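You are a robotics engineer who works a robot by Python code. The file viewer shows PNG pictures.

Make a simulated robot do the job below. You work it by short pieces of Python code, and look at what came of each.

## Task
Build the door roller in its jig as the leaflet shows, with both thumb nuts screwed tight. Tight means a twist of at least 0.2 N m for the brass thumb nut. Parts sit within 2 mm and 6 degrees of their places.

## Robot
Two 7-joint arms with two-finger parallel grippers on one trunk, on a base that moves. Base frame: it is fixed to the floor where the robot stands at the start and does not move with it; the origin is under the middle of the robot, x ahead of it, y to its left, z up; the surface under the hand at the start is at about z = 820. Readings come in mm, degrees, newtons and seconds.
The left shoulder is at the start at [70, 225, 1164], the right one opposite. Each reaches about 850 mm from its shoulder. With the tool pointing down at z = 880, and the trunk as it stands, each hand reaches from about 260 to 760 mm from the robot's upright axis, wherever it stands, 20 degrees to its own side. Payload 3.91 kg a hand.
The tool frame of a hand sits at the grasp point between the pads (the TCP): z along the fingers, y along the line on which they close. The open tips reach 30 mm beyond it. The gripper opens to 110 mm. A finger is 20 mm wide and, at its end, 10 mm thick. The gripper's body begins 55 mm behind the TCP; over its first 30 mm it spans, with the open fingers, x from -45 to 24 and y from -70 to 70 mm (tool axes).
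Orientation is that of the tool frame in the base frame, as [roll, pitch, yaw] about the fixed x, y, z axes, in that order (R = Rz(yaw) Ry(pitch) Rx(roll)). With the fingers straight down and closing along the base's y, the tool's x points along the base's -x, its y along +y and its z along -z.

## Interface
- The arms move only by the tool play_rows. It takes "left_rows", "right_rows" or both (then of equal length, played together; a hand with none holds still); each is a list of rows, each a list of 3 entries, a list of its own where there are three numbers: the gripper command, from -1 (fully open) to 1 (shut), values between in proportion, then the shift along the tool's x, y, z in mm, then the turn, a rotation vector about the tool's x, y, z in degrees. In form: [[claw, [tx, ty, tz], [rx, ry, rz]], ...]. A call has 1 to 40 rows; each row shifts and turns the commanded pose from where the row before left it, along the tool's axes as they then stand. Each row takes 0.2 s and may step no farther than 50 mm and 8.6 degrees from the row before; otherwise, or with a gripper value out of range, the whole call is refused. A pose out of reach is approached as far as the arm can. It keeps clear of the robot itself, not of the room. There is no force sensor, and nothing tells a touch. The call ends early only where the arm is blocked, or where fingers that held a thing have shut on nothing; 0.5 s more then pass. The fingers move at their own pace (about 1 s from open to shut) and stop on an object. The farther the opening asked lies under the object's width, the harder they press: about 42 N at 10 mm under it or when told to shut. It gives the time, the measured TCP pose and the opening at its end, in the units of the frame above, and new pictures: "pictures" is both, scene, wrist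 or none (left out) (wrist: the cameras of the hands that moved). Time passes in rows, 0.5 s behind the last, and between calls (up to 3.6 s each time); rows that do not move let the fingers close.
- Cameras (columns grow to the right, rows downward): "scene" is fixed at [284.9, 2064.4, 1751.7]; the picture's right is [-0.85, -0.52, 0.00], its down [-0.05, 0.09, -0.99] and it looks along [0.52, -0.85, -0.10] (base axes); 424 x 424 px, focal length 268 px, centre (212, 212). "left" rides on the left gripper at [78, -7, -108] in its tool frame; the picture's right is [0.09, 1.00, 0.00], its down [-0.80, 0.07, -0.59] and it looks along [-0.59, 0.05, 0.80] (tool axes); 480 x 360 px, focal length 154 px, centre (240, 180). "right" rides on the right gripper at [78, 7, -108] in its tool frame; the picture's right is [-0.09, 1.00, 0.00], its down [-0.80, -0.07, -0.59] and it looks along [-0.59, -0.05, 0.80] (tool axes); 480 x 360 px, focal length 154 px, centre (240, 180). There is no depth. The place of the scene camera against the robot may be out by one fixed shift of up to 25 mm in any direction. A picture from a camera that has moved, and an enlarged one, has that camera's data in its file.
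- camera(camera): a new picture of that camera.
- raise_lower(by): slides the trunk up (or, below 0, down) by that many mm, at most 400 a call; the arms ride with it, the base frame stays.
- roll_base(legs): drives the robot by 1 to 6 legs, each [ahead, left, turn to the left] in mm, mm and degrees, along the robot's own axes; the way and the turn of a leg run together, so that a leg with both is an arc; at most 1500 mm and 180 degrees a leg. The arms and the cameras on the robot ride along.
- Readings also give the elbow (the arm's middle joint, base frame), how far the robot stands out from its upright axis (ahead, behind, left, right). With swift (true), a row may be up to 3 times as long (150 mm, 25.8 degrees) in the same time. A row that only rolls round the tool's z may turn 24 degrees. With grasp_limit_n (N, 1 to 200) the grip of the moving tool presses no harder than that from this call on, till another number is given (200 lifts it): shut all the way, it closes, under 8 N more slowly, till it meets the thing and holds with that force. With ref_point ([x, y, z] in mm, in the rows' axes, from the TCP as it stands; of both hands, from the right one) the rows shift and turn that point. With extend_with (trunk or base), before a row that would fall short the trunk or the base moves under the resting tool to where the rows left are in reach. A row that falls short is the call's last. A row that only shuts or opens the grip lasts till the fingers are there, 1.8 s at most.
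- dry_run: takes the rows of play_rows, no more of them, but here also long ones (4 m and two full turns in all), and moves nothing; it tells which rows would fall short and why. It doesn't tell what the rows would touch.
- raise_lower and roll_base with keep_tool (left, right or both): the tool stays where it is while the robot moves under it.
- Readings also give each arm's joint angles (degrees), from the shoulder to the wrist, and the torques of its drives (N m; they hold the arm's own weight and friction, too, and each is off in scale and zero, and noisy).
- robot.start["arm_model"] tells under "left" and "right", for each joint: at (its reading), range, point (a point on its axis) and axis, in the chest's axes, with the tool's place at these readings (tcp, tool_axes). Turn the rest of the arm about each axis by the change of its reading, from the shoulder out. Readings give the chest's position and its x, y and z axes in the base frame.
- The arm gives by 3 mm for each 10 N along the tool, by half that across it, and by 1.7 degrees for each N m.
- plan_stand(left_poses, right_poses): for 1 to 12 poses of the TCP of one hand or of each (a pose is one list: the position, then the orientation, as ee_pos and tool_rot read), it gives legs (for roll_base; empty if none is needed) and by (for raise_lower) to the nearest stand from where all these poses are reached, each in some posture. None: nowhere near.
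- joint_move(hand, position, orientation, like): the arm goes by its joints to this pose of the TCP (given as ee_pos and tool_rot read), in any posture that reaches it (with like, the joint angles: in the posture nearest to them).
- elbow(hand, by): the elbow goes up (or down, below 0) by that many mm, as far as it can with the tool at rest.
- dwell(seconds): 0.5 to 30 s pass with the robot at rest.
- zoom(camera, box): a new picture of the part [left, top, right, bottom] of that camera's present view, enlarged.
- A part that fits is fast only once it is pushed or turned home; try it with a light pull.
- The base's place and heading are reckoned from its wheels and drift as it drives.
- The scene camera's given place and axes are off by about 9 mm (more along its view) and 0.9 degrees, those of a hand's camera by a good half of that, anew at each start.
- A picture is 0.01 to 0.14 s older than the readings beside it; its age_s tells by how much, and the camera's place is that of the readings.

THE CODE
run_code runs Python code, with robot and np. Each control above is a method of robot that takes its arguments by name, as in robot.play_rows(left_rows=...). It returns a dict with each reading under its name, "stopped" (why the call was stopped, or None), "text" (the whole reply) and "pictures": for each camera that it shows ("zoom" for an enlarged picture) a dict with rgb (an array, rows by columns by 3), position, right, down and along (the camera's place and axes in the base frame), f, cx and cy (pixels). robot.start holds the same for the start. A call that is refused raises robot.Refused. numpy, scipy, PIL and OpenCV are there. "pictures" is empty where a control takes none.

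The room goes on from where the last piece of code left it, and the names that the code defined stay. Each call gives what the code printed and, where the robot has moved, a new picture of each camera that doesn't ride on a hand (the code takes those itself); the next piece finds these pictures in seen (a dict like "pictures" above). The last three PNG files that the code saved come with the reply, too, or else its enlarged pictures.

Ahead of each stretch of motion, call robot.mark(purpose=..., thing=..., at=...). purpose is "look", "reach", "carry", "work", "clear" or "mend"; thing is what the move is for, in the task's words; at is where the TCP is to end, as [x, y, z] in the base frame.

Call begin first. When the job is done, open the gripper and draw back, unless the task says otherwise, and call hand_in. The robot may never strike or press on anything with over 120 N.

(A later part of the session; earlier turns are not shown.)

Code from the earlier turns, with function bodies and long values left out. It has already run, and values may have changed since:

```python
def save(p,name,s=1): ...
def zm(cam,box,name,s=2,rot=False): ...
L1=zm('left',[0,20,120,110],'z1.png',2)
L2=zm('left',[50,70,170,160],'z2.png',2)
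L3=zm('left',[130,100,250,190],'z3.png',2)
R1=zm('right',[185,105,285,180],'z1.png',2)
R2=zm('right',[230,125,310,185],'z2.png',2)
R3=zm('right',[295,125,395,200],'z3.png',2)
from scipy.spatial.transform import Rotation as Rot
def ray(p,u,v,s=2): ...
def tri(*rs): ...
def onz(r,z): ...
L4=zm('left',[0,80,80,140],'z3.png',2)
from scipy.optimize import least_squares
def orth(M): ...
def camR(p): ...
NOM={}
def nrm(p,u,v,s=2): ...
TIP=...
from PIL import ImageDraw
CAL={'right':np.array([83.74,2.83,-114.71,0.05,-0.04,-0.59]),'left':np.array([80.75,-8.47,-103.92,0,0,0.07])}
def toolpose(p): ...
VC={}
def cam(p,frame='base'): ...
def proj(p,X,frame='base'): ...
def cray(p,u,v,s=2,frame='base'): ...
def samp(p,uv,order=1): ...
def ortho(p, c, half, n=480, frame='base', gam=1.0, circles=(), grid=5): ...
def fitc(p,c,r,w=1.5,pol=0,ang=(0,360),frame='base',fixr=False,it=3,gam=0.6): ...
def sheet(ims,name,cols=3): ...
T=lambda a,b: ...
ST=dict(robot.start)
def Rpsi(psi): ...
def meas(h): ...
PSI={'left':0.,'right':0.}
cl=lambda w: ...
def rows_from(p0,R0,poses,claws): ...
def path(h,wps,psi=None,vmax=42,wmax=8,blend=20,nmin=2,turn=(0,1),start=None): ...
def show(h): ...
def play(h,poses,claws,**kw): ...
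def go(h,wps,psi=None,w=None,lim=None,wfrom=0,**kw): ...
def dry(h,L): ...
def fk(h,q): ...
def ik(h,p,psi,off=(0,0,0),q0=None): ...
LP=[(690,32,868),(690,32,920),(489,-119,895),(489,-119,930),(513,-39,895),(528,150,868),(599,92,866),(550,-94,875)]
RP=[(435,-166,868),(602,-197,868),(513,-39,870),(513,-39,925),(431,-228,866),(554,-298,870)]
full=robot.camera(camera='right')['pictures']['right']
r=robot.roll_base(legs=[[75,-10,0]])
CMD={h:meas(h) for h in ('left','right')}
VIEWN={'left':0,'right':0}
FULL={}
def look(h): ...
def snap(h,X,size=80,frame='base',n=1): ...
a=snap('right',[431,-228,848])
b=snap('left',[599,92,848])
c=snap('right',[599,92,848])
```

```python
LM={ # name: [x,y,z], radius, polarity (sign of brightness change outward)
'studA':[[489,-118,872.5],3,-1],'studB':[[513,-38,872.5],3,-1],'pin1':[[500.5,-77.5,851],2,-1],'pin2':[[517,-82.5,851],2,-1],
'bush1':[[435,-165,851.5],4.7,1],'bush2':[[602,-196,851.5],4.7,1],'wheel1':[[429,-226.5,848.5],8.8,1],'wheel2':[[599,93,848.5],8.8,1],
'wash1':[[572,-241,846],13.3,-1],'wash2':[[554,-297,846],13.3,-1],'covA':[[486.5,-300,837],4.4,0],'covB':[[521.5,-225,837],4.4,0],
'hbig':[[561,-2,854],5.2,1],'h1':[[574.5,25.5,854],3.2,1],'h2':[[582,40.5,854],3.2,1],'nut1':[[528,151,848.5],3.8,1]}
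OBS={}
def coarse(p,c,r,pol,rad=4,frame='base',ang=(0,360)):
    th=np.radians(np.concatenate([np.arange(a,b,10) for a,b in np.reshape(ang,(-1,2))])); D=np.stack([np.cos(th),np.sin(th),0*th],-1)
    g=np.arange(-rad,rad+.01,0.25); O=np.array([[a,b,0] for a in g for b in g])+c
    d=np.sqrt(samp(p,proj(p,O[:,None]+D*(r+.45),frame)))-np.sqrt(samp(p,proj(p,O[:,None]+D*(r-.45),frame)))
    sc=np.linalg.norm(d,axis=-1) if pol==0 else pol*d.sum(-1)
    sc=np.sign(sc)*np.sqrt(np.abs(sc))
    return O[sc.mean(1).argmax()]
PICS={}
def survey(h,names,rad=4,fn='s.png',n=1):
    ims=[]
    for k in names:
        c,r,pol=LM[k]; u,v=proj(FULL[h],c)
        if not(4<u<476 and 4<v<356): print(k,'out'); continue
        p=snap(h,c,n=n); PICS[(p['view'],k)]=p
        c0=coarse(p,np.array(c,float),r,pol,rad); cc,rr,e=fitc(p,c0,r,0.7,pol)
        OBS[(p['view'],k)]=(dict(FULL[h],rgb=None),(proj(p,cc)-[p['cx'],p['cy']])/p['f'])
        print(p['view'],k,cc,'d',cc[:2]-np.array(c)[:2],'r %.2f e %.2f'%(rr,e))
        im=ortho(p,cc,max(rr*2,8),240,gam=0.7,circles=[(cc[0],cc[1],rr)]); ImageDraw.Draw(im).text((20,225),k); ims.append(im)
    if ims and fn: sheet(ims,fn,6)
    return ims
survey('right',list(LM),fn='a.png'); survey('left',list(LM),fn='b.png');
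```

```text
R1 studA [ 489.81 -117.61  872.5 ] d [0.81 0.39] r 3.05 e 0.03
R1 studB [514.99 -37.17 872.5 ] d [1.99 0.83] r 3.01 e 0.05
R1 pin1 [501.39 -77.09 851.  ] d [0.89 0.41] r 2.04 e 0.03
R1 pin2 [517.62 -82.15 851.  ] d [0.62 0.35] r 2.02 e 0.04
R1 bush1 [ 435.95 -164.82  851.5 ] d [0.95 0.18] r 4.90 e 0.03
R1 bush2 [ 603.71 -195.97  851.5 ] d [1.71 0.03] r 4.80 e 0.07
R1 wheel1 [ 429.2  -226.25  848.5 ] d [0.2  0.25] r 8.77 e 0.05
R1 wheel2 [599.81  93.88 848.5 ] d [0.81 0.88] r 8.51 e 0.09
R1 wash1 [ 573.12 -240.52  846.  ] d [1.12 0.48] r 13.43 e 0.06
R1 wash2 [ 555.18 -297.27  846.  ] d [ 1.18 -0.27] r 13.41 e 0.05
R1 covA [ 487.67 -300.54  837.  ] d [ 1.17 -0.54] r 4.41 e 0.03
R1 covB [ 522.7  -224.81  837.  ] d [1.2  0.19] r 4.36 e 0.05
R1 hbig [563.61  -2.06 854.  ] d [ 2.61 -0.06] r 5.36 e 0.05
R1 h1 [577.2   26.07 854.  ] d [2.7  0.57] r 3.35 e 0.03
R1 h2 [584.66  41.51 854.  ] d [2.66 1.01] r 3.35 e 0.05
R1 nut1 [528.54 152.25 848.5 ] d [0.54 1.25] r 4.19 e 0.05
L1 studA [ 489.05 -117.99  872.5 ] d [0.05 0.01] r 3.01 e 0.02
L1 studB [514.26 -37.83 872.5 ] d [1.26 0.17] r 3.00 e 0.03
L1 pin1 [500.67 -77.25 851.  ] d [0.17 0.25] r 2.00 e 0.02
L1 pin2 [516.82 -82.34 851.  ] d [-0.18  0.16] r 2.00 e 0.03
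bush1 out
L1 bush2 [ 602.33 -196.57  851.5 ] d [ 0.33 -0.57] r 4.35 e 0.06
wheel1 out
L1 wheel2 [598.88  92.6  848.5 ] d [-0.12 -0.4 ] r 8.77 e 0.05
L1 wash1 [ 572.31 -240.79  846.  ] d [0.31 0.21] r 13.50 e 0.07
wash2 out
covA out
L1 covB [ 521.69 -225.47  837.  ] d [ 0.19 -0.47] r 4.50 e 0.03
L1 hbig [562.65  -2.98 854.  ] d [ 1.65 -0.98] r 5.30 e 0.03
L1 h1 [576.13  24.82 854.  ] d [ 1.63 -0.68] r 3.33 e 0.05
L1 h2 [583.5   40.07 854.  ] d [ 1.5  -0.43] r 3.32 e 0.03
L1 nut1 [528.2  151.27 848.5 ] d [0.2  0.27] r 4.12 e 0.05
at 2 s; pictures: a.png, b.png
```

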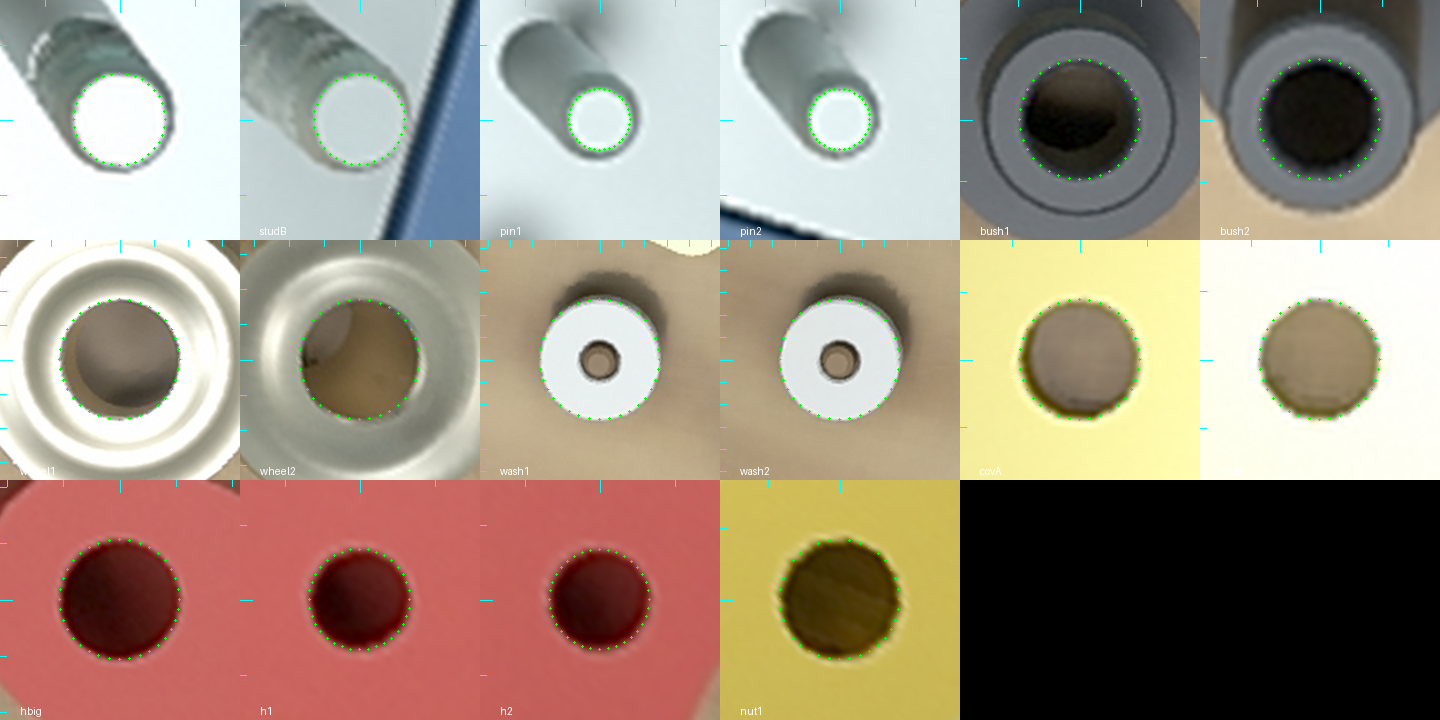

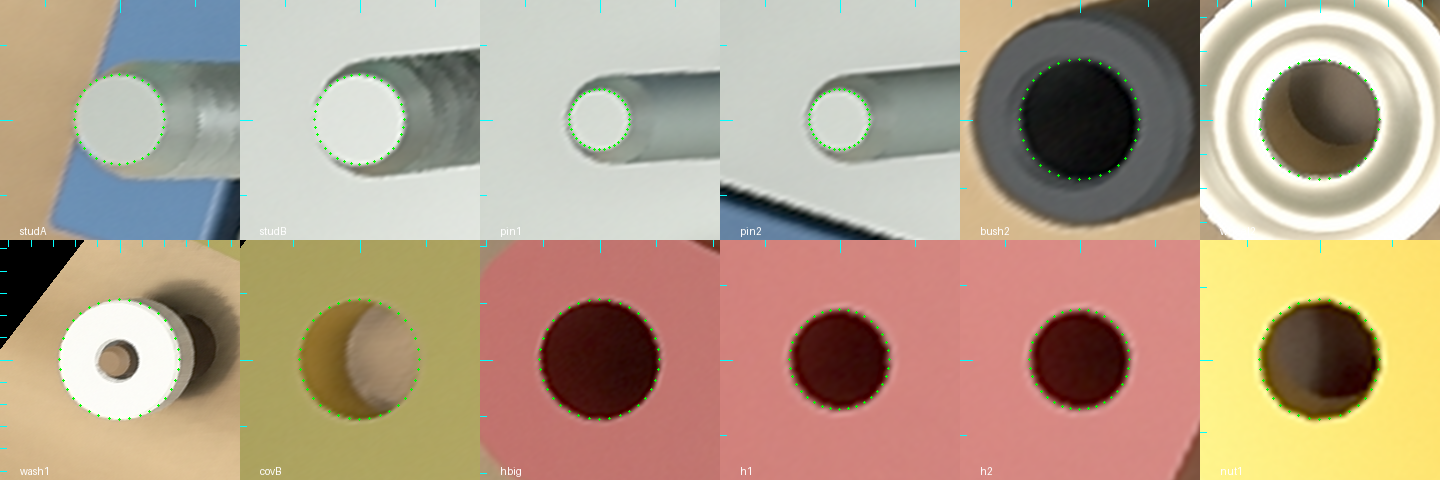

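```python
def addobs(p,k,rad=4):
    c,r,pol=LM[k]; u,v=proj(p,c); m=r*p['f']/380+12
    if not(m<u<480-m and m<v<360-m): return
    c0=coarse(p,np.array(c,float),r,pol,rad); cc,rr,e=fitc(p,c0,r,0.7,pol)
    if e<0.1 and abs(rr-r)<0.5: OBS[(p['view'],k)]=(dict(p,rgb=None),(proj(p,cc)-[p['cx'],p['cy']])/p['f'])
LM['nut1'][1]=4.1; LM['bush1'][1]=LM['bush2'][1]=4.8
for p in (L1,L2,L3,L4,R1,R2,R3):
    for k in LM:
        if p['view']=='R0' and k in('studB','hbig','h1','h2'): continue
        if p['view']=='L0' and 'bush' in k: continue
        addobs(p,k)
OBS.pop(('L1','bush2'))
def BA(sp=0.3,sr=0.04,verbose=True):
    views=sorted({v for v,k in OBS}); names=[k for k in LM if any(kk==k for v,kk in OBS)]; H=['left','right']
    TP={v:toolpose(o[0]) for (v,k),o in OBS.items()}; HV={v:o[0]['h'] for (v,k),o in OBS.items()}
    idx={v:[names.index(k) for vv,k in OBS if vv==v] for v in views}; Z={v:np.array([o[1] for (vv,k),o in OBS.items() if vv==v]) for v in views}
    X0=np.array([LM[k][0] for k in names],float); nv=len(views)
    def res(x,det=False):
        cal=dict(zip(H,x[:12].reshape(2,6))); w=x[12]; b=x[13:19]; ao=x[19:25]; vc=x[25:25+6*nv].reshape(-1,6); X=x[25+6*nv:].reshape(-1,3); out=[]; D={}
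        RC={h:NOM[h][1]@Rot.from_rotvec(np.radians(cal[h][3:])).as_matrix() for h in H}
        for h in H:
            c=(np.array([[w,-55,30],[-w,-55,30],[w,55,30],[-w,55,30]])-cal[h][:3])@RC[h]
            out+=[((c[:,:2]/c[:,2:]-np.array(TIP[h]))*925).ravel()/0.6,cal[h][3:]/0.5]
        for i,v in enumerate(views):
            h=HV[v]; t,R=TP[v]; d=vc[i]+(b if v[1:]=='0' else 0)+(ao if h=='left' else 0)
            R=Rot.from_rotvec(np.radians(d[3:])).as_matrix()@R; t=t+d[:3]
            c=(X[idx[v]]-t-R@cal[h][:3])@(R@RC[h]); e=(c[:,:2]/c[:,2:]-Z[v])*c[:,2:]**2/np.linalg.norm(c,axis=1)[:,None]; D[v]=e
            e=e/0.06; out.append((e/(1+(e**2).sum(1,keepdims=True)/6)**.25).ravel())
        out+=[(vc/np.r_[[sp]*3,[sr]*3]).ravel(),b/[3,3,.5,.05,.05,.5],ao/[1,1,1,.1,.1,.1],(X-X0).ravel()/10]
        return (D,vc,ao,X,cal) if det else np.concatenate(out)
    s=least_squares(res,np.r_[CAL['left'],CAL['right'],9.5,np.zeros(12+6*nv),X0.ravel()],max_nfev=25)
    D,vc,ao,X,cal=res(s.x,True); CAL.update({h:cal[h].copy() for h in H})
    sd=np.sqrt(np.diag(np.linalg.inv(s.jac.T@s.jac)))
    for k,x in zip(names,X): LM[k][0]=x.copy()
    for i,v in enumerate(views): VC[v]=vc[i]+(ao if HV[v]=='left' else 0)
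    print('cal',CAL,'armoff',ao)
    if verbose:
        for i,v in enumerate(views): print(v,vc[i],'n',len(D[v]),'rms %.3f max %.3f'%(np.sqrt((D[v]**2).mean()),np.abs(D[v]).max()))
        for k,x,e in zip(names,X,sd[25+6*nv:].reshape(-1,3)): print(k,x,e)
BA()
b=LM['bush1'][0]
robot.mark(purpose='reach',thing='first bush',at=[b[0],b[1],869])
go('right',[[b[0],b[1],940],[b[0],b[1],895]],psi=0,w=36,blend=45)
save(look('right'),'r.png',2); print(toolpose(FULL['right'])[0],CMD['right'][0])
```

```text
cal {'right': array([  82.51,    3.6 , -115.37,    0.44,   -0.34,   -0.65]), 'left': array([  80.62,   -8.65, -104.  ,    0.1 ,    0.13,    0.17])} armoff [-0.09 -0.41  0.17 -0.    0.01  0.01]
L0 [-0.04 -0.69  0.03 -0.04 -0.01 -0.  ] n 10 rms 0.023 max 0.049
L1 [ 0.03  0.65 -0.02  0.04  0.01  0.  ] n 11 rms 0.018 max 0.039
R0 [ 0.04  0.68 -0.13  0.03  0.01  0.  ] n 8 rms 0.015 max 0.035
R1 [-0.04 -0.62  0.15 -0.03 -0.01 -0.  ] n 16 rms 0.020 max 0.087
studA [ 488.95 -118.86  870.66] [0.87 0.52 1.1 ]
studB [514.21 -38.35 870.69] [0.91 0.63 1.06]
pin1 [500.54 -78.26 848.6 ] [0.97 0.61 1.15]
pin2 [516.84 -83.37 848.52] [0.98 0.61 1.15]
bush1 [ 434.6  -166.29  850.14] [0.92 0.5  1.24]
bush2 [ 601.77 -197.83  851.43] [4.97 0.71 8.74]
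wheel1 [ 427.83 -228.19  845.62] [0.93 0.54 1.32]
wheel2 [599.33  92.63 845.59] [1.15 0.93 1.3 ]
wash1 [ 572.78 -242.81  842.85] [1.08 0.7  1.44]
wash2 [ 555.   -300.29  842.23] [1.14 0.8  1.65]
covA [ 486.64 -303.37  833.95] [1.03 0.75 1.54]
covB [ 521.78 -226.87  834.49] [1.03 0.65 1.42]
hbig [562.81  -3.41 851.73] [1.04 0.74 1.17]
h1 [576.34  24.6  851.79] [1.06 0.79 1.2 ]
h2 [583.73  39.94 851.81] [1.08 0.82 1.21]
nut1 [528.08 151.67 845.35] [1.11 1.   1.32]
right t 4.4 pos [ 433.2 -167.4  894.6] rot [-179.9, 0.0, 180.0] w 35.2 | meas-cmd [-1.4  -1.11 -0.4 ] | q [112.7, 44.5, -115.6, 129.6, -72.8, 6.3, 172.6] tq [13.02, -1.83, 7.94, -0.9, -0.23, 0.03, 0.07] chest [78.1, -8.9, 1163.4] stopped None
[ 433.52 -167.8   896.21] [ 434.6  -166.29  895.  ]
at 4 s; pictures: scene, r.png
```

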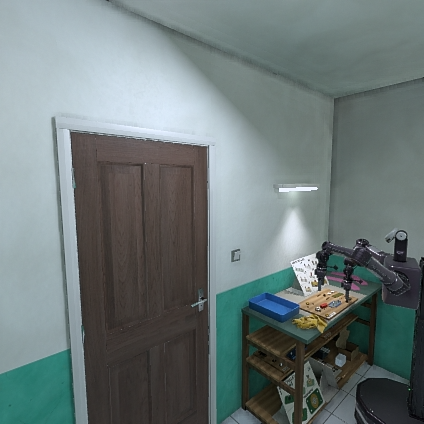

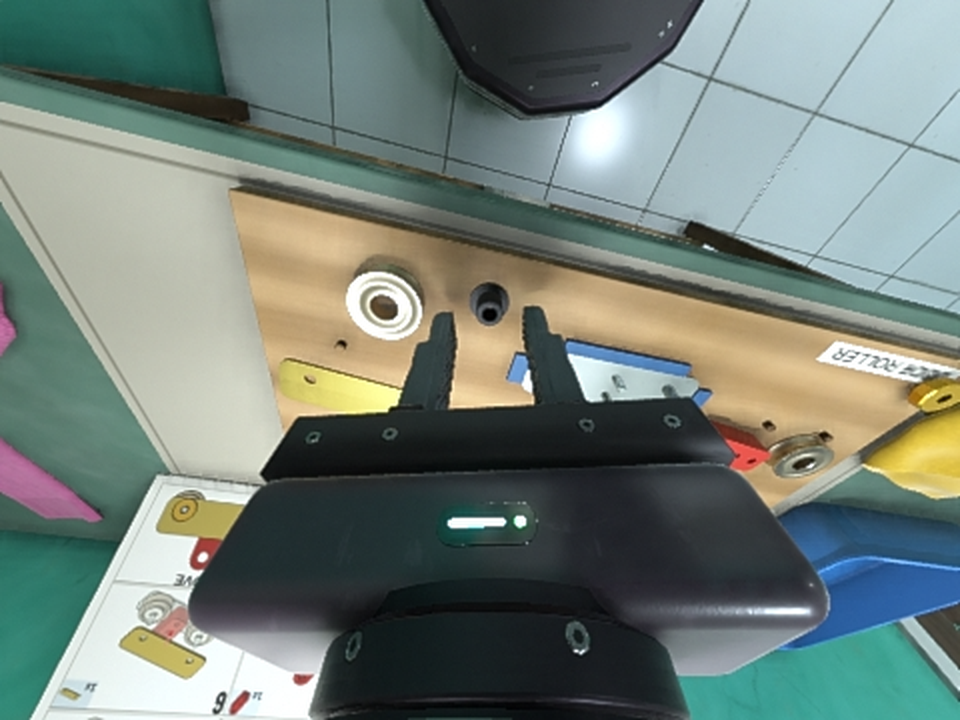

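```python
survey('right',['bush1','wheel1','covA','pin1','h2','wheel2','nut1'],fn='a.png',rad=5)
p=snap('right',[0,0,30],frame='tool'); save(p,'b.png',2); P_tip1=p
w=ST['right_width']/2
print(2*proj(p,[[9.5,-w,30],[-9.5,-w,30],[9.5,w,30],[-9.5,w,30]],'tool'))
look('left'); print(toolpose(FULL['left'])[0]); survey('left',['studA','studB','pin1','pin2','wheel2','wash1','hbig','h1','h2','nut1'],fn=None);
```

```text
R2 bush1 [ 435.8  -167.45  850.14] d [ 1.2  -1.16] r 4.95 e 0.03
R2 wheel1 [ 429.05 -229.8   845.62] d [ 1.22 -1.61] r 8.98 e 0.02
R2 covA [ 488.28 -305.53  833.95] d [ 1.64 -2.16] r 4.53 e 0.03
R2 pin1 [502.44 -78.75 848.6 ] d [ 1.9  -0.49] r 2.01 e 0.03
R2 h2 [586.12  40.2  851.81] d [2.38 0.27] r 3.38 e 0.03
R2 wheel2 [601.58  93.15 845.59] d [2.25 0.52] r 8.33 e 0.12
R2 nut1 [529.95 152.71 845.35] d [1.88 1.04] r 4.24 e 0.03
[[265.98 273.5 ]
 [292.69 456.56]
 [671.23 245.35]
 [671.83 432.42]]
[ 569.41  189.64 1075.34]
L2 studA [ 489.35 -118.87  870.66] d [ 0.4  -0.01] r 3.02 e 0.02
L2 studB [514.57 -38.45 870.69] d [ 0.36 -0.1 ] r 3.00 e 0.03
L2 pin1 [500.93 -78.36 848.6 ] d [ 0.39 -0.1 ] r 2.01 e 0.02
L2 pin2 [517.18 -83.5  848.52] d [ 0.34 -0.12] r 2.00 e 0.03
L2 wheel2 [599.7   92.36 845.59] d [ 0.37 -0.27] r 8.80 e 0.04
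L2 wash1 [ 573.16 -242.98  842.85] d [ 0.39 -0.17] r 13.58 e 0.05
L2 hbig [563.14  -3.58 851.73] d [ 0.33 -0.17] r 5.33 e 0.03
L2 h1 [576.66  24.42 851.79] d [ 0.32 -0.18] r 3.33 e 0.03
L2 h2 [584.07  39.73 851.81] d [ 0.34 -0.2 ] r 3.33 e 0.03
L2 nut1 [528.53 151.32 845.35] d [ 0.45 -0.35] r 4.16 e 0.05
at 4 s; pictures: a.png, b.png
```

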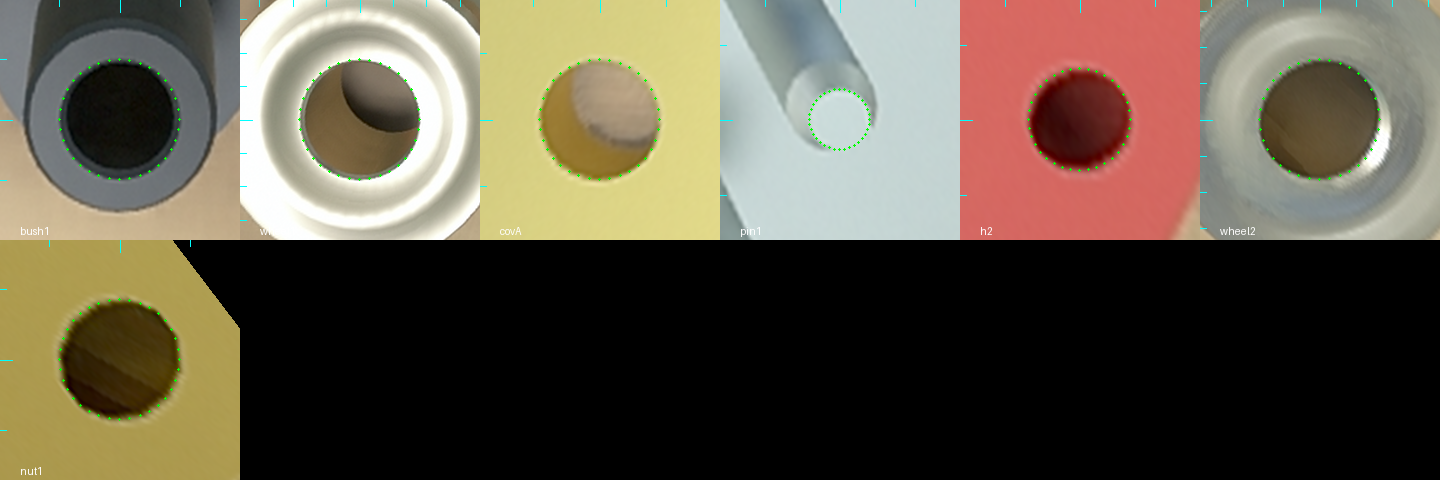

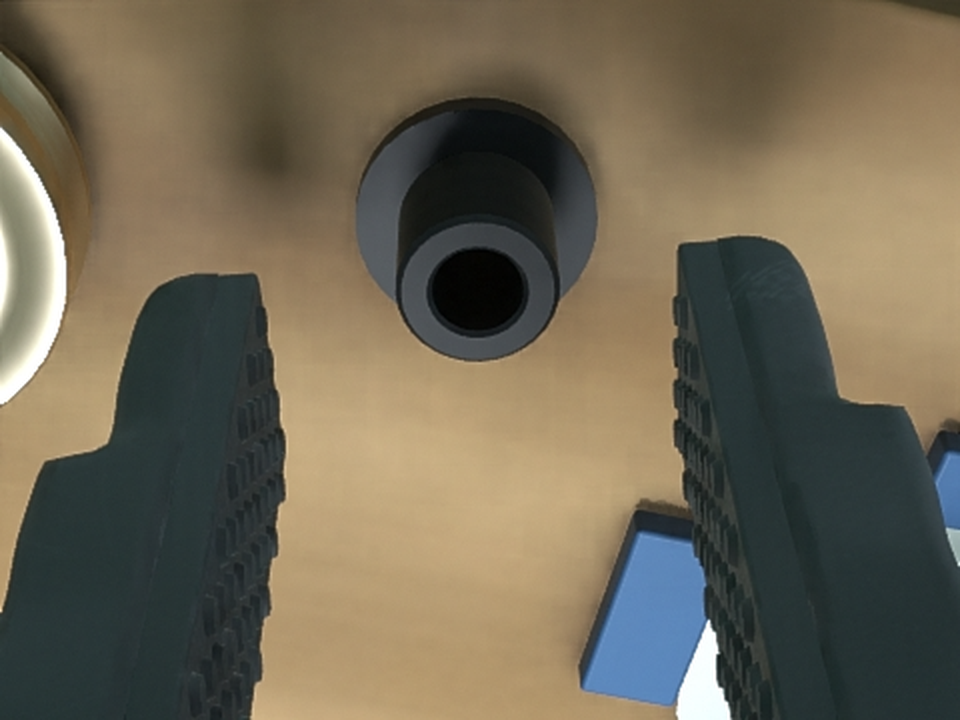

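```python
OBS.pop(('R2','wheel2'))
for k in [k for k in OBS if k[0]=='L2']: OBS.pop(k)
SAME=[('studA','studB'),('pin1','pin2'),('bush1','bush2'),('wheel1','wheel2'),('wash1','wash2'),('covA','covB'),('hbig','h2')]
def BA(sp=0.6,sr=0.06,verbose=True):
    views=sorted({v for v,k in OBS},key=lambda v:(v[0],int(v[1:]))); names=[k for k in LM if any(kk==k for v,kk in OBS)]; H=['left','right']
    TP={v:toolpose(o[0]) for (v,k),o in OBS.items()}; HV={v:o[0]['h'] for (v,k),o in OBS.items()}
    idx={v:[names.index(k) for vv,k in OBS if vv==v] for v in views}; Z={v:np.array([o[1] for (vv,k),o in OBS.items() if vv==v]) for v in views}
    X0=np.array([LM[k][0] for k in names],float); nv=len(views)
    def res(x,det=False):
        cal=dict(zip(H,x[:12].reshape(2,6))); w=x[12]; b=x[13:19]; ao=x[19:25]; vc=x[25:25+6*nv].reshape(-1,6); X=x[25+6*nv:].reshape(-1,3); out=[]; D={}
        RC={h:NOM[h][1]@Rot.from_rotvec(np.radians(cal[h][3:])).as_matrix() for h in H}
        for h in H:
            c=(np.array([[w,-55.6,29.8],[-w,-55.6,29.8],[w,55.6,29.8],[-w,55.6,29.8]])-cal[h][:3])@RC[h]
            out+=[((c[:,:2]/c[:,2:]-np.array(TIP[h]))*925).ravel()/0.6,cal[h][3:]/0.5]
        for i,v in enumerate(views):
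            h=HV[v]; t,R=TP[v]; d=vc[i]+(b if v[1:]=='0' else 0)+(ao if h=='left' else 0)
            R=Rot.from_rotvec(np.radians(d[3:])).as_matrix()@R; t=t+d[:3]
            c=(X[idx[v]]-t-R@cal[h][:3])@(R@RC[h]); e=(c[:,:2]/c[:,2:]-Z[v])*c[:,2:]**2/np.linalg.norm(c,axis=1)[:,None]; D[v]=e
            e=e/0.05; out.append((e/(1+(e**2).sum(1,keepdims=True)/6)**.25).ravel())
        out+=[(vc/np.r_[[sp]*3,[sr]*3]).ravel(),b/[3,3,.5,.05,.05,.5],ao/[1,1,1,.1,.1,.1],(X-X0).ravel()/10,[(X[names.index(a),2]-X[names.index(b_),2])/0.15 for a,b_ in SAME]]
        return (D,vc,ao,X,cal) if det else np.concatenate(out)
    s=least_squares(res,np.r_[CAL['left'],CAL['right'],9.5,np.zeros(12+6*nv),X0.ravel()],max_nfev=12)
    D,vc,ao,X,cal=res(s.x,True); CAL.update({h:cal[h].copy() for h in H})
    sd=np.sqrt(np.diag(np.linalg.inv(s.jac.T@s.jac)))
    for k,x in zip(names,X): LM[k][0]=x.copy()
    for i,v in enumerate(views): VC[v]=vc[i]+(ao if HV[v]=='left' else 0)
    print('cal',CAL,'armoff',ao,'sd',sd[:12])
    if verbose:
        for i,v in enumerate(views): print(v,vc[i],'n',len(D[v]),'rms %.3f max %.3f'%(np.sqrt((D[v]**2).mean()),np.abs(D[v]).max()))
        for k,x,e in zip(names,X,sd[25+6*nv:].reshape(-1,3)): print(k,x,e)
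def truepose(p):
    t,R=toolpose(p); d=VC.get(p['view'],np.zeros(6))
    return t+d[:3],Rot.from_rotvec(np.radians(d[3:])).as_matrix()@R
def cam(p,frame='base'):
    h=p['h']; c=CAL[h]; Rc=NOM[h][1]@Rot.from_rotvec(np.radians(c[3:6])).as_matrix()
    if frame=='tool': return c[:3],Rc
    t,Rt=truepose(p)
    return t+Rt@c[:3],Rt@Rc
BA()
t,R=truepose(FULL['right']); print(t,Rot.from_matrix(R).as_euler('xyz',degrees=True),'bush in tool',R.T@(LM['bush1'][0]-t))
b=LM['bush1'][0]; p=PICS[('R2','bush1')]
print(fitc(p,b,7.5,0.4,-1,ang=(110,250)),fitc(p,b-[0,0,.5],8,0.6,1,ang=(-70,70)))
for dz in (15,16,17,18): print(dz,fitc(p,b-[0,0,dz],12.5,1,1,ang=(50,100,260,310)))
for dz in (17,18,19,20): print(dz,fitc(p,b-[0,0,dz],12.5,1,1,ang=(110,250)))
```

```text
cal {'right': array([  83.87,    4.1 , -116.85,    0.25,   -0.47,   -0.67]), 'left': array([  81.89,   -8.66, -105.44,   -0.06,    0.09,    0.16])} armoff [ 0.11 -0.95  0.34 -0.01  0.    0.01] sd [0.43 0.43 0.27 0.17 0.14 0.05 0.38 0.33 0.26 0.15 0.1  0.05]
L0 [-0.04 -0.78 -0.12 -0.03 -0.02  0.  ] n 10 rms 0.023 max 0.059
L1 [0.08 0.44 0.24 0.03 0.02 0.  ] n 11 rms 0.012 max 0.026
R0 [ 0.03  0.74 -0.06  0.02  0.   -0.  ] n 8 rms 0.015 max 0.028
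R1 [-0.04 -0.86  0.6  -0.03  0.    0.  ] n 16 rms 0.023 max 0.103
R2 [-0.02  0.5  -0.79  0.   -0.01  0.01] n 6 rms 0.017 max 0.048
studA [ 488.67 -119.49  872.98] [0.53 0.41 0.72]
studB [513.95 -39.11 873.  ] [0.59 0.48 0.71]
pin1 [500.35 -78.98 850.94] [0.59 0.45 0.76]
pin2 [516.62 -84.11 850.89] [0.61 0.45 0.76]
bush1 [ 434.41 -166.87  852.15] [0.51 0.41 0.78]
bush2 [ 602.59 -198.63  852.15] [0.84 0.5  0.79]
wheel1 [ 427.58 -228.77  847.91] [0.5  0.46 0.78]
wheel2 [599.21  91.65 847.87] [0.82 0.72 0.78]
wash1 [ 572.53 -243.55  845.43] [0.66 0.53 0.89]
wash2 [ 554.48 -300.86  845.42] [0.65 0.61 0.9 ]
covA [ 486.25 -303.92  836.84] [0.56 0.6  0.85]
covB [ 521.58 -227.58  836.88] [0.6  0.49 0.86]
hbig [562.6   -4.27 854.1 ] [0.7  0.55 0.76]
h1 [576.15  23.7  854.14] [0.73 0.6  0.76]
h2 [583.55  39.01 854.12] [0.75 0.62 0.76]
nut1 [528.02 150.69 847.25] [0.77 0.8  0.81]
[ 433.49 -167.3   895.42] [-179.97    0.02 -179.94] bush in tool [-0.91  0.45 43.27]
(array([ 434.37, -166.87,  852.15]), np.float64(7.433665308517033), 0.016439730127504326) (array([ 434.34, -166.87,  851.65]), np.float64(7.941101694106762), 0.015550518493999022)
15 (array([ 434.34, -166.86,  837.15]), np.float64(12.490836022526251), 0.01713994032485644)
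16 (array([ 434.82, -166.88,  836.15]), np.float64(12.563096629460802), 0.01738732067174631)
17 (array([ 435.3 , -166.9 ,  835.15]), np.float64(12.632410307544127), 0.016510360936498714)
18 (array([ 435.79, -166.92,  834.15]), np.float64(12.704151574511469), 0.01651035955967739)
17 (array([ 433.88, -166.82,  835.15]), np.float64(12.42586028579443), 0.014154416507542678)
18 (array([ 434.37, -166.84,  834.15]), np.float64(12.502089551499479), 0.01833248813060706)
19 (array([ 434.84, -166.87,  833.15]), np.float64(12.572979335599248), 0.015935393733924386)
20 (array([ 435.32, -166.89,  832.15]), np.float64(12.644377506263417), 0.01697693839540193)
at 4 s; pictures: none, as the robot has not moved
```

```python
def sync(h):
    t,R=truepose(FULL[h]); CMD[h]=(t,CMD[h][1])
def grip(h,w,lim=None):
    return play(h,[CMD[h]],[cl(w)],**({'grasp_limit_n':lim} if lim else {}))
sync('right'); b=LM['bush1'][0]
go('right',[[b[0],b[1],871.2]],psi=10,vmax=12)
grip('right',0,25)
look('right'); print(toolpose(FULL['right'])[0],CMD['right'][0])
p=snap('right',[0,0,30],frame='tool'); save(p,'b.png',2)
c=coarse(p,np.array([0,0,19.]),4.9,1,3,'tool')
for z in (18,19,20):
    c1=onz(cray(p,*proj(p,c,'tool'),s=1,frame='tool'),z)
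    print(fitc(p,c1,4.9,0.4,1,frame='tool'),fitc(p,c1+[0,0,18],12.5,1,1,ang=(-40,40),frame='tool',fixr=True))
```

```text
right t 5.4 pos [ 434.8 -165.6  871.8] rot [-179.9, -0.1, -169.9] w 35.2 | meas-cmd [0.39 1.27 0.6 ] | q [109.8, 43.5, -117.8, 128.0, -70.6, 2.8, 161.6] tq [13.29, -0.77, 7.63, -0.5, -0.1, -0.09, 0.1] chest [78.2, -8.9, 1163.4] stopped None
right t 7.0 pos [ 434.6 -165.3  872. ] rot [179.9, -0.1, -169.9] w 14.2 | meas-cmd [0.19 1.57 0.8 ] | q [110.8, 43.3, -119.0, 128.3, -69.5, 3.0, 161.8] tq [12.87, -1.18, 7.63, -0.78, -0.19, 0.0, 0.0] chest [78.1, -8.8, 1163.4] stopped None
[ 434.27 -167.39  873.82] [ 434.41 -166.87  871.2 ]
(array([-0.05,  0.  , 18.  ]), np.float64(4.827533707250905), 0.05204648670771039) (array([ 0.03, -0.16, 36.  ]), 12.5, 0.04645865024586282)
(array([-0.68, -0.03, 19.  ]), np.float64(4.862526186114327), 0.05803117802353208) (array([-0.42, -0.14, 37.  ]), 12.5, 0.03927758332667697)
(array([-1.3 , -0.06, 20.  ]), np.float64(4.899090364798208), 0.0630981258652148) (array([-0.9 , -0.11, 38.  ]), 12.5, 0.0379680666354405)
at 7 s; pictures: scene, b.png
```

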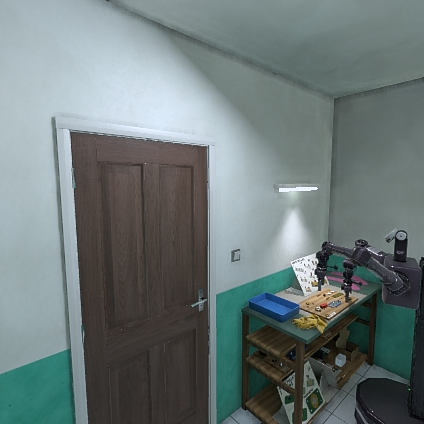

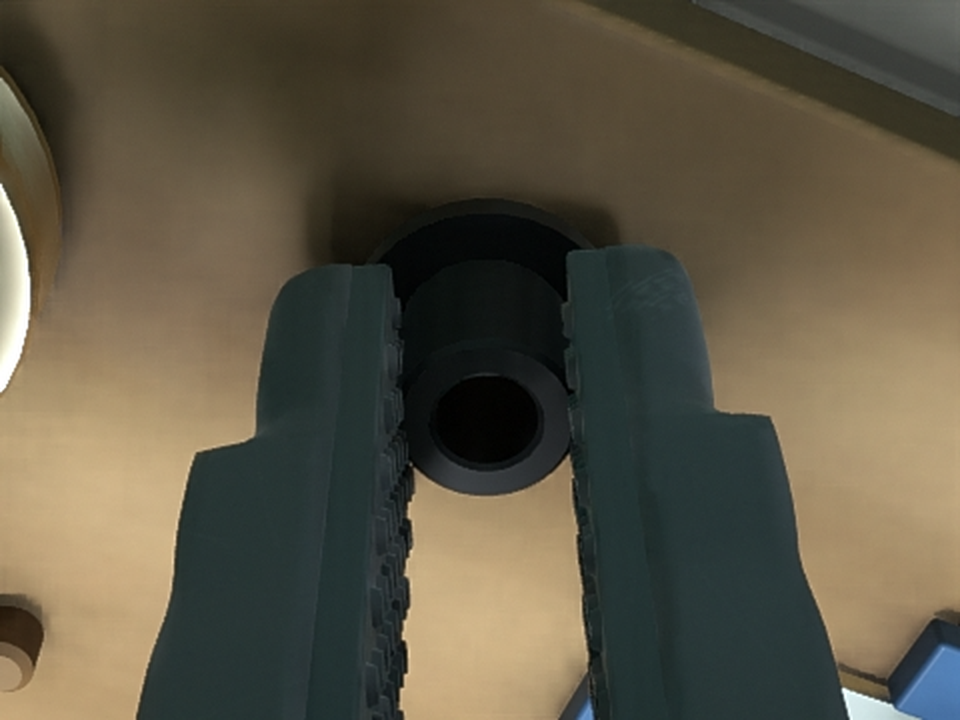

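```python
def visible(h,c,r):
    F=FULL[h]; t,R=truepose(F); o=CAL[h][:3]; w=ST[h+'_width']/2
    th=np.radians(np.arange(0,360,30)); X=np.array(c)+(r+.7)*np.stack([np.cos(th),np.sin(th),0*th],-1)
    oc,Rc=cam(F)
    if ((X-oc)@Rc)[:,2].min()<20: return 0
    uv=proj(F,X); ok=(uv[:,0]>2)&(uv[:,0]<478)&(uv[:,1]>2)&(uv[:,1]<358)
    Q=o+((X-t)@R-o)[:,None]*np.linspace(0,1,400)[None,:,None]; x,y,z=Q[...,0],np.abs(Q[...,1]),Q[...,2]
    hit=((np.abs(x)<10.3)&(y>w)&(y<w+np.where(z>8,11,np.where(z>-15,16,19)))&(z<30)&(z>-60))|((x<23)&(x>-45)&(y<70)&(z<-55)&(z>-110))
    return (ok&~hit.any(1)).mean()
GONE=set(); HID=set()
def pnp(h,obs):
    F=FULL[h]; v=F['view']; X=np.array([LM[k][0] for k in obs]); Z=np.array(list(obs.values()))
    def f(d,det=False):
        VC[v]=d; o,R=cam(F); c=(X-o)@R; e=(c[:,:2]/c[:,2:]-Z)*c[:,2:]**2/np.linalg.norm(c,axis=1)[:,None]
        if det: return e
        e=e/0.06; return np.r_[(e/(1+(e**2).sum(1,keepdims=True)/6)**.35).ravel(),d/[1.2,1.2,1.2,.07,.07,.07]]
    s=least_squares(f,np.zeros(6)); e=f(s.x,True); return e,np.sqrt(np.diag(np.linalg.inv(s.jac.T@s.jac)))
def locate(h,skip=(),fn=None,new=True,maxd=420):
    if new: look(h)
    F=FULL[h]; obs={}; ims=[]
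    cand=[k for k in LM if k not in GONE and k not in HID and k not in skip and np.linalg.norm(LM[k][0]-cam(F)[0])<maxd]
    cand.sort(key=lambda k:np.linalg.norm(LM[k][0]-cam(F)[0]))
    for k in cand:
        c,r,pol=LM[k]; d=c-cam(F)[0]
        if visible(h,c,r)<0.99 or (-d[2]/np.linalg.norm(d)<(0.7 if k[:4] in('whee','bush') else 0.4)): continue
        p=snap(h,c); PICS[(p['view'],k)]=p
        cc,rr,e=fitc(p,coarse(p,np.array(c,float),r,pol,3.5),r,0.45,pol)
        good=e<0.09 and abs(rr-r)<0.3
        if good: obs[k]=(proj(p,cc)-[p['cx'],p['cy']])/p['f']
        im=ortho(p,cc,max(rr*2,8),200,gam=0.7,circles=[(cc[0],cc[1],rr)]); ImageDraw.Draw(im).text((20,185),k+(' ok' if good else ' BAD')); ims.append(im)
    if fn and ims: sheet(ims,fn,6)
    if obs:
        e,sd=pnp(h,obs)
        for (k,z),ee in zip(obs.items(),e):
            if np.linalg.norm(ee)<0.3: OBS[(F['view'],k)]=(dict(F,rgb=None),z)
        print(F['view'],{k:round(float(np.linalg.norm(x)),2) for k,x in zip(obs,e)},'vc',VC[F['view']],'sd',sd[:3])
    t,R=truepose(F); print('  true',t,'tilt',np.degrees((Rot.from_matrix(R)*Rpsi(PSI[h]).inv()).as_rotvec()),'true-cmd',t-CMD[h][0]); return t,R
LM['wheel1'][1]=LM['wheel2'][1]=8.8; LM['wash1'][1]=LM['wash2'][1]=13.5; LM['covA'][1]=LM['covB'][1]=4.47; LM['hbig'][1]=5.32; LM['h1'][1]=LM['h2'][1]=3.33; LM['nut1'][1]=4.17;LM['bush1'][1]=LM['bush2'][1]=4.87
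GONE.add('bush1')
t,R=locate('right',fn='a.png',new=False)
print(R.T@(LM['bush1'][0]-t))
# pegs as further landmarks
ims=[]
for k,(p,u,v) in dict(pegA=(R1,237,313),pegB=(R1,458,362),pegC=(L3,364,309),pegD=(L3,554,376),pegE=(L3,484,627)).items():
    c=onz(cray(p,u,v),840); print(k,c)
    for key,q in PICS.items():
        if key in [('R1','covB'),('R1','covA'),('R2','wheel1'),('L1','wheel2'),('R1','wheel2'),('R3','wheel1')]:
            uv=proj(q,c)
            if 20<uv[0]<460 and 20<uv[1]<340:
                im=ortho(q,c,10,200); ImageDraw.Draw(im).text((20,185),k+str(key)); ims.append(im)
sheet(ims,'b.png',6)
```

```text
R3 {'wheel1': 0.02, 'covA': 0.02} vc [-0.5   0.12 -1.76  0.02  0.    0.03] sd [0.21 0.14 0.36]
  true [ 433.77 -167.27  872.06] tilt [0.11 0.14 0.02] true-cmd [-0.64 -0.4   0.86]
[-0.74  0.24 19.91]
pegA [ 458.69 -269.48  840.  ]
pegB [ 476.83 -212.73  840.  ]
pegC [560.9   55.23 840.  ]
pegD [577.16 108.09 840.  ]
pegE [672.12  77.85 840.  ]
at 7 s; pictures: a.png, b.png
```

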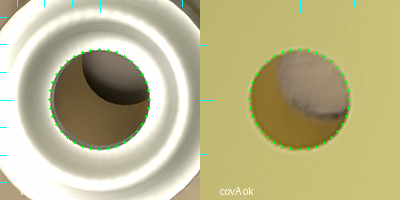

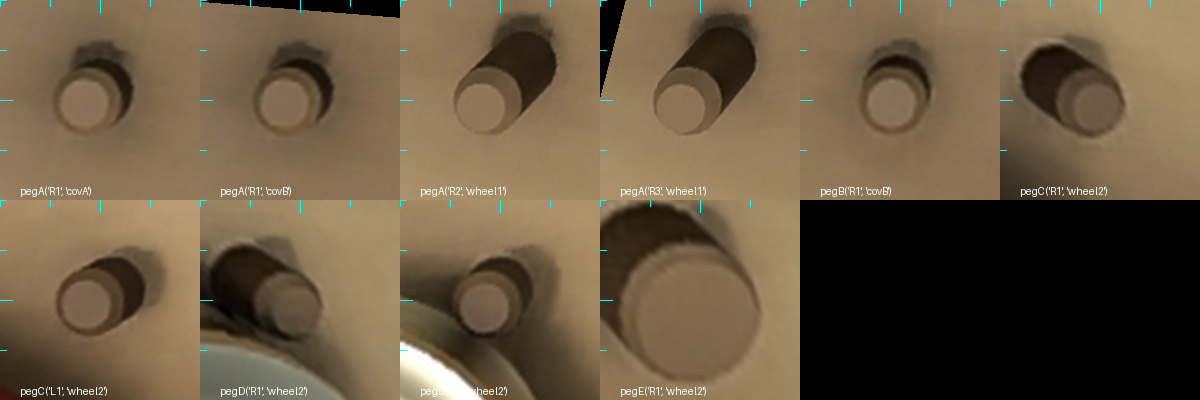

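```python
for k,c,r in [('pegA',[459.1,-271.2,840],2.5),('pegB',[477.2,-213.7,840],2.5),('pegC',[561.3,54,840],2.5),('pegD',[577.9,107,840],2.5)]:
    LM[k]=[np.array(c,float),r,-1]
    for key,q in list(PICS.items()):
        if key[0] in('R1','R2','R3','L1') and (key[0],k) not in OBS and not (key[0] in('R2','R3') and k!='pegA'):
            uv=proj(q,c)
            if 20<uv[0]<460 and 20<uv[1]<340:
                cc,rr,e=fitc(q,coarse(q,np.array(c,float),r,-1,1),r,0.35,-1); print(k,key,cc,round(rr,2),round(e,2))
                if e<0.07 and abs(rr-r)<0.15: OBS[(key[0],k)]=(dict(q,rgb=None),(proj(q,cc)-[q['cx'],q['cy']])/q['f'])
BA(verbose=False)
sync('right'); A=LM['studA'][0]
tg=A+[0,0,3]-Rpsi(10).apply([-0.9,-0.1,37.7]); c=CMD['right'][0]
robot.mark(purpose='carry',thing='first bush onto the right stud',at=[tg[0],tg[1],875.5])
go('right',[[c[0],c[1],926],[tg[0],tg[1],926],tg],vmax=30,blend=22)
t,R=locate('right',skip=['studA'],fn='a.png')
p=snap('right',[0,0,34],frame='tool',n=3); save(p,'b.png',2)
for z in (19,20):
    c1=onz(cray(p,*proj(p,coarse(p,np.array([0,0,19.]),4.9,1,3,'tool'),'tool'),s=1,frame='tool'),z)
    print(fitc(p,c1,4.9,0.3,1,frame='tool'),fitc(p,c1+[0,0,18],12.5,1,1,ang=(-40,40),frame='tool',fixr=True))
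print('stud in tool',R.T@(A-t))
look('left'); q=snap('left',A); save(q,'c.png',2)
```

```text
pegA ('R1', 'wheel1') [ 459.03 -271.04  840.  ] 2.41 0.04
pegA ('R2', 'wheel1') [ 459.41 -271.32  840.  ] 2.36 0.05
pegA ('R3', 'wheel1') [ 458.08 -270.51  840.  ] 2.75 0.14
pegA ('R3', 'covA') [ 458.28 -270.36  840.  ] 2.89 0.14
pegB ('R1', 'bush1') [ 477.14 -213.55  840.  ] 2.43 0.03
pegC ('R1', 'studB') [560.21  53.37 840.  ] 2.18 0.16
pegC ('R1', 'wheel2') [560.13  53.53 840.  ] 2.27 0.13
pegC ('R1', 'hbig') [560.42  53.37 840.  ] 2.34 0.15
pegC ('R1', 'h1') [560.63  53.76 840.  ] 2.73 0.14
pegC ('R1', 'h2') [560.64  53.22 840.  ] 2.41 0.17
pegC ('L1', 'wheel2') [561.37  53.85 840.  ] 2.42 0.03
pegD ('R1', 'wheel2') [577.46 106.47 840.  ] 2.95 0.09
pegD ('R1', 'h1') [576.93 106.37 840.  ] 2.56 0.11
pegD ('R1', 'h2') [577.45 106.5  840.  ] 2.96 0.09
pegD ('R1', 'nut1') [577.14 106.3  840.  ] 2.7 0.14
pegD ('L1', 'wheel2') [577.99 106.54 840.  ] 2.44 0.03
cal {'right': array([  84.04,    4.11, -116.75,    0.18,   -0.47,   -0.67]), 'left': array([  81.99,   -8.57, -105.4 ,   -0.09,    0.06,    0.15])} armoff [ 0.07 -1.54  0.54 -0.01  0.    0.  ] sd [0.41 0.43 0.26 0.16 0.14 0.05 0.35 0.32 0.25 0.14 0.09 0.05]
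right t 8.7 pos [ 488.6 -118.9  914.1] rot [-180.0, -0.1, -169.9] w 14.2 | meas-cmd [ 0.87  0.82 -0.6 ] | q [113.2, 32.4, -113.4, 115.9, -72.1, 12.9, 161.6] tq [14.36, -0.04, 8.02, -2.35, -0.01, -0.09, 0.01] chest [78.3, -8.8, 1163.7] stopped None
R4 {'wheel1': 0.01, 'pin1': 0.02, 'studB': 0.05, 'pegB': 0.64, 'covB': 0.03, 'covA': 0.01, 'wash1': 0.04, 'wash2': 0.01, 'nut1': 0.02} vc [ 0.19 -0.55  0.87 -0.05 -0.08  0.09] sd [0.06 0.05 0.05]
  true [ 488.32 -119.59  915.55] tilt [ 0.02  0.09 -0.  ] true-cmd [0.59 0.13 0.84]
(array([-0.56, -0.06, 19.  ]), np.float64(4.937636387972678), 0.034618525484142015) (array([-0.53, -0.04, 37.  ]), 12.5, 0.029042129548300544)
(array([-1.18, -0.09, 20.  ]), np.float64(4.973248256939376), 0.0339386811142548) (array([-0.99, -0.06, 38.  ]), 12.5, 0.01896717546721316)
stud in tool [-0.36 -0.15 41.54]
at 9 s; pictures: scene, a.png, b.png, c.png
```

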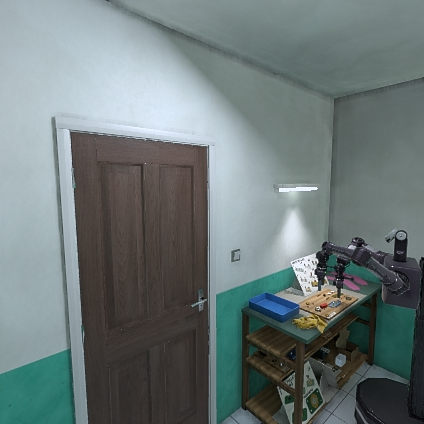

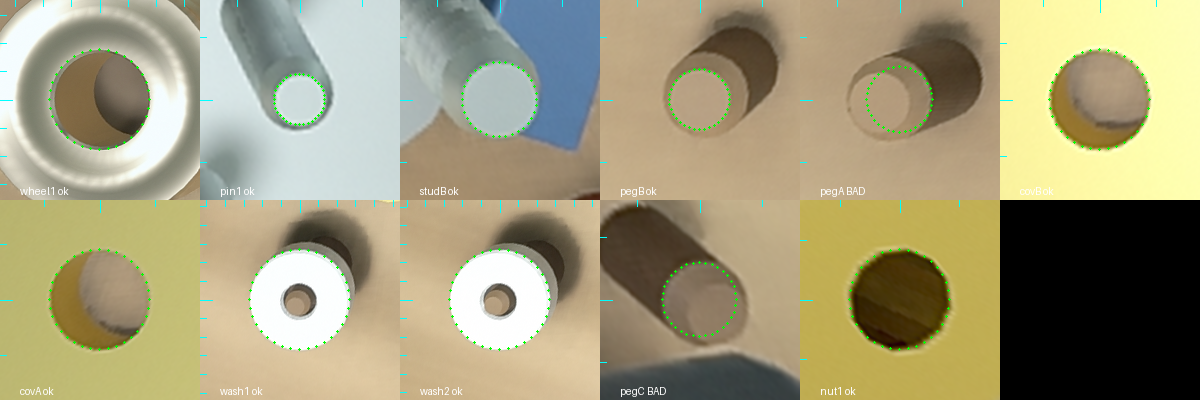

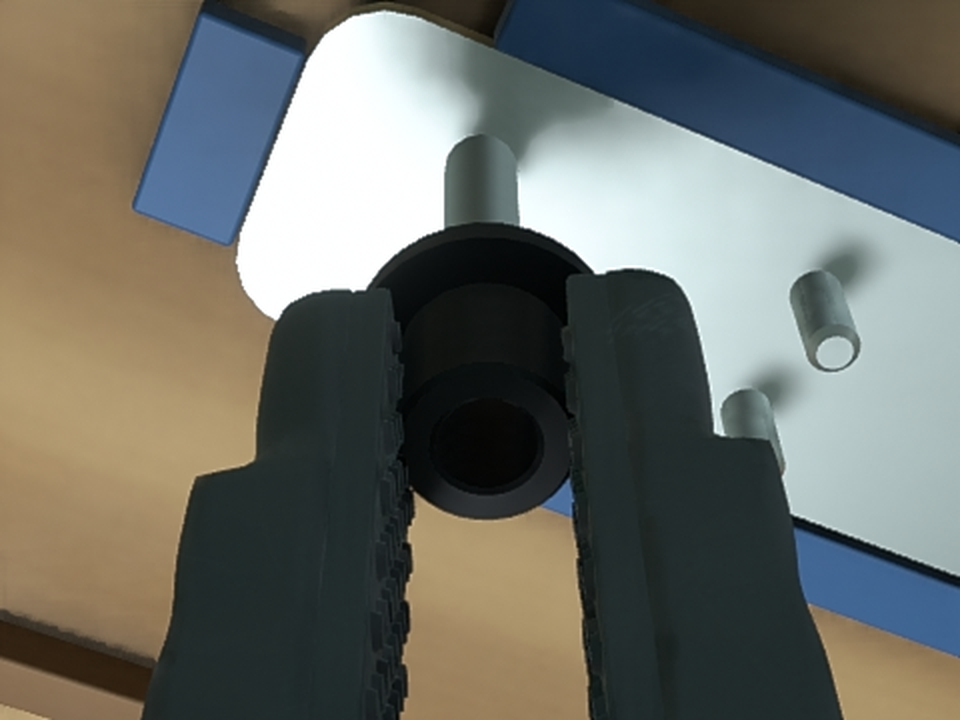

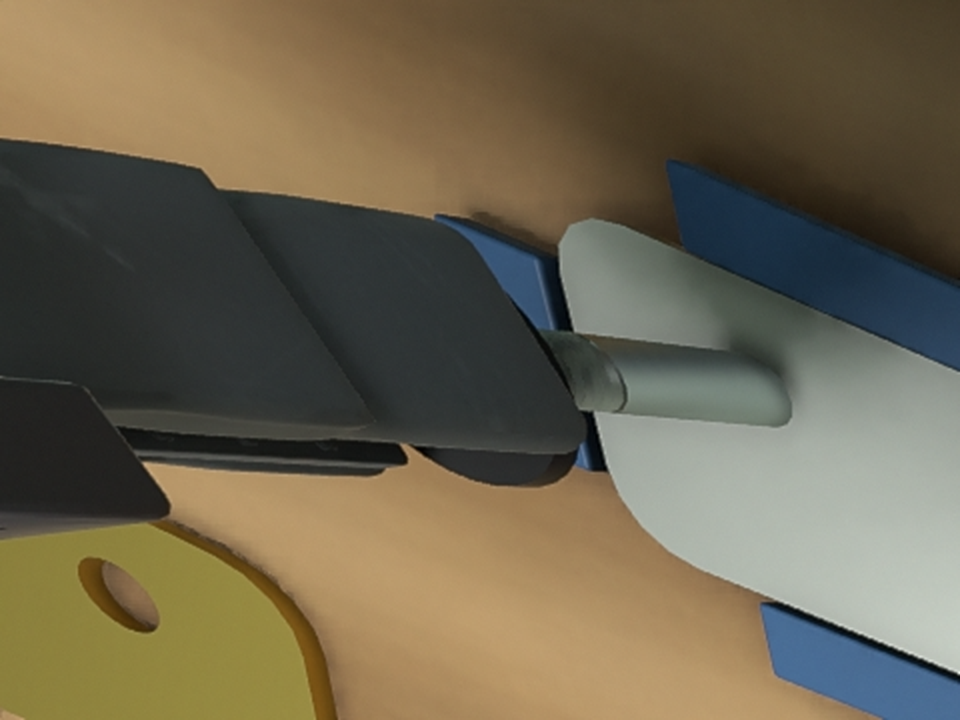

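```python
for k in [k for k in OBS if k[1].startswith('peg')]: OBS.pop(k)
for k in [k for k in LM if k.startswith('peg')]: LM.pop(k)
import time; t0=time.time(); BA(sp=0.8,sr=0.07,verbose=False); BA(sp=0.8,sr=0.07); print(time.time()-t0)
def inTool(h,X):
    t,R=truepose(FULL[h]); return R.T@(np.array(X)-t)
def tcpfor(h,X,inhand):
    t,R=truepose(FULL[h]); return np.array(X)-R@np.array(inhand)
A=LM['studA'][0]; print(inTool('right',A))
sync('right'); ih=[-0.65,-0.05,37.3]
go('right',[tcpfor('right',A+[0,0,0.5],ih),tcpfor('right',A-[0,0,35.8],ih)],vmax=8,blend=2)
t,R=locate('right',skip=['studA'])
p=snap('right',[0,0,34],frame='tool',n=3); save(p,'b.png',2)
print(fitc(p,[-0.7,0,19.3],4.9,0.4,1,frame='tool'),inTool('right',A-[0,0,36]))
```

```text
cal {'right': array([  84.03,    4.14, -116.76,    0.18,   -0.47,   -0.68]), 'left': array([  81.94,   -8.65, -105.42,   -0.07,    0.08,    0.16])} armoff [ 0.17 -1.16  0.52 -0.    0.   -0.  ] sd [0.43 0.44 0.27 0.17 0.14 0.05 0.36 0.34 0.25 0.14 0.1  0.05]
cal {'right': array([  84.03,    4.13, -116.76,    0.18,   -0.47,   -0.68]), 'left': array([  81.94,   -8.65, -105.42,   -0.07,    0.08,    0.16])} armoff [ 0.18 -1.14  0.52 -0.    0.   -0.  ] sd [0.43 0.44 0.27 0.17 0.14 0.05 0.36 0.34 0.25 0.14 0.1  0.05]
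L0 [-0.02 -0.97 -0.07 -0.04 -0.03  0.01] n 10 rms 0.022 max 0.060
L1 [ 0.13  0.24  0.4   0.03  0.03 -0.01] n 11 rms 0.013 max 0.027
R0 [ 0.01  0.9  -0.05  0.02  0.02 -0.01] n 8 rms 0.015 max 0.033
R1 [-0.08 -0.7   0.75 -0.03  0.02 -0.03] n 16 rms 0.024 max 0.102
R2 [ 0.15  0.62 -0.42 -0.   -0.01 -0.02] n 6 rms 0.014 max 0.039
R3 [-0.37  0.28 -1.22  0.03  0.01  0.01] n 2 rms 0.006 max 0.009
R4 [ 0.17 -0.37  0.62 -0.03 -0.05  0.07] n 8 rms 0.009 max 0.024
studA [ 488.67 -119.46  873.62] [0.48 0.39 0.64]
studB [513.98 -39.2  873.65] [0.54 0.45 0.64]
pin1 [500.37 -79.02 851.6 ] [0.53 0.42 0.68]
pin2 [516.62 -84.14 851.55] [0.55 0.42 0.68]
bush1 [ 434.48 -166.75  852.75] [0.44 0.39 0.71]
bush2 [ 602.5  -198.56  852.75] [0.78 0.47 0.72]
wheel1 [ 427.62 -228.56  848.56] [0.44 0.45 0.69]
wheel2 [599.23  91.37 848.53] [0.77 0.7  0.7 ]
wash1 [ 572.4  -243.39  846.12] [0.62 0.5  0.79]
wash2 [ 554.33 -300.63  846.14] [0.61 0.59 0.8 ]
covA [ 486.18 -303.63  837.58] [0.51 0.58 0.75]
covB [ 521.51 -227.41  837.59] [0.55 0.47 0.76]
hbig [562.59  -4.42 854.76] [0.64 0.52 0.68]
h1 [576.14  23.5  854.8 ] [0.68 0.57 0.68]
h2 [583.55  38.79 854.79] [0.7  0.59 0.68]
nut1 [528.15 150.38 847.82] [0.71 0.79 0.74]
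0.8293797969818115
[-0.44 -0.16 41.68]
right t 11.0 pos [ 487.  -119.   874.3] rot [179.9, -0.1, -169.9] w 14.2 | meas-cmd [-1.1   0.55 -0.82] | q [108.1, 31.6, -115.8, 114.4, -69.1, 7.4, 160.8] tq [13.05, -0.4, 7.15, -1.84, -0.11, -0.27, 0.01] chest [78.1, -8.4, 1163.8] stopped None
R5 {'wheel1': 0.01, 'covB': 0.03, 'covA': 0.02, 'wash2': 0.0, 'nut1': 0.02} vc [ 0.11 -0.05  0.2   0.11 -0.03 -0.05] sd [0.05 0.11 0.07]
  true [ 487.42 -119.48  874.36] tilt [ 0.05  0.14 -0.02] true-cmd [-0.67  0.07 -0.76]
(array([-0.34, -0.02, 19.3 ]), np.float64(4.992033608280502), 0.19222915336780577) [-1.32 -0.24 36.74]
at 11 s; pictures: scene, b.png
```

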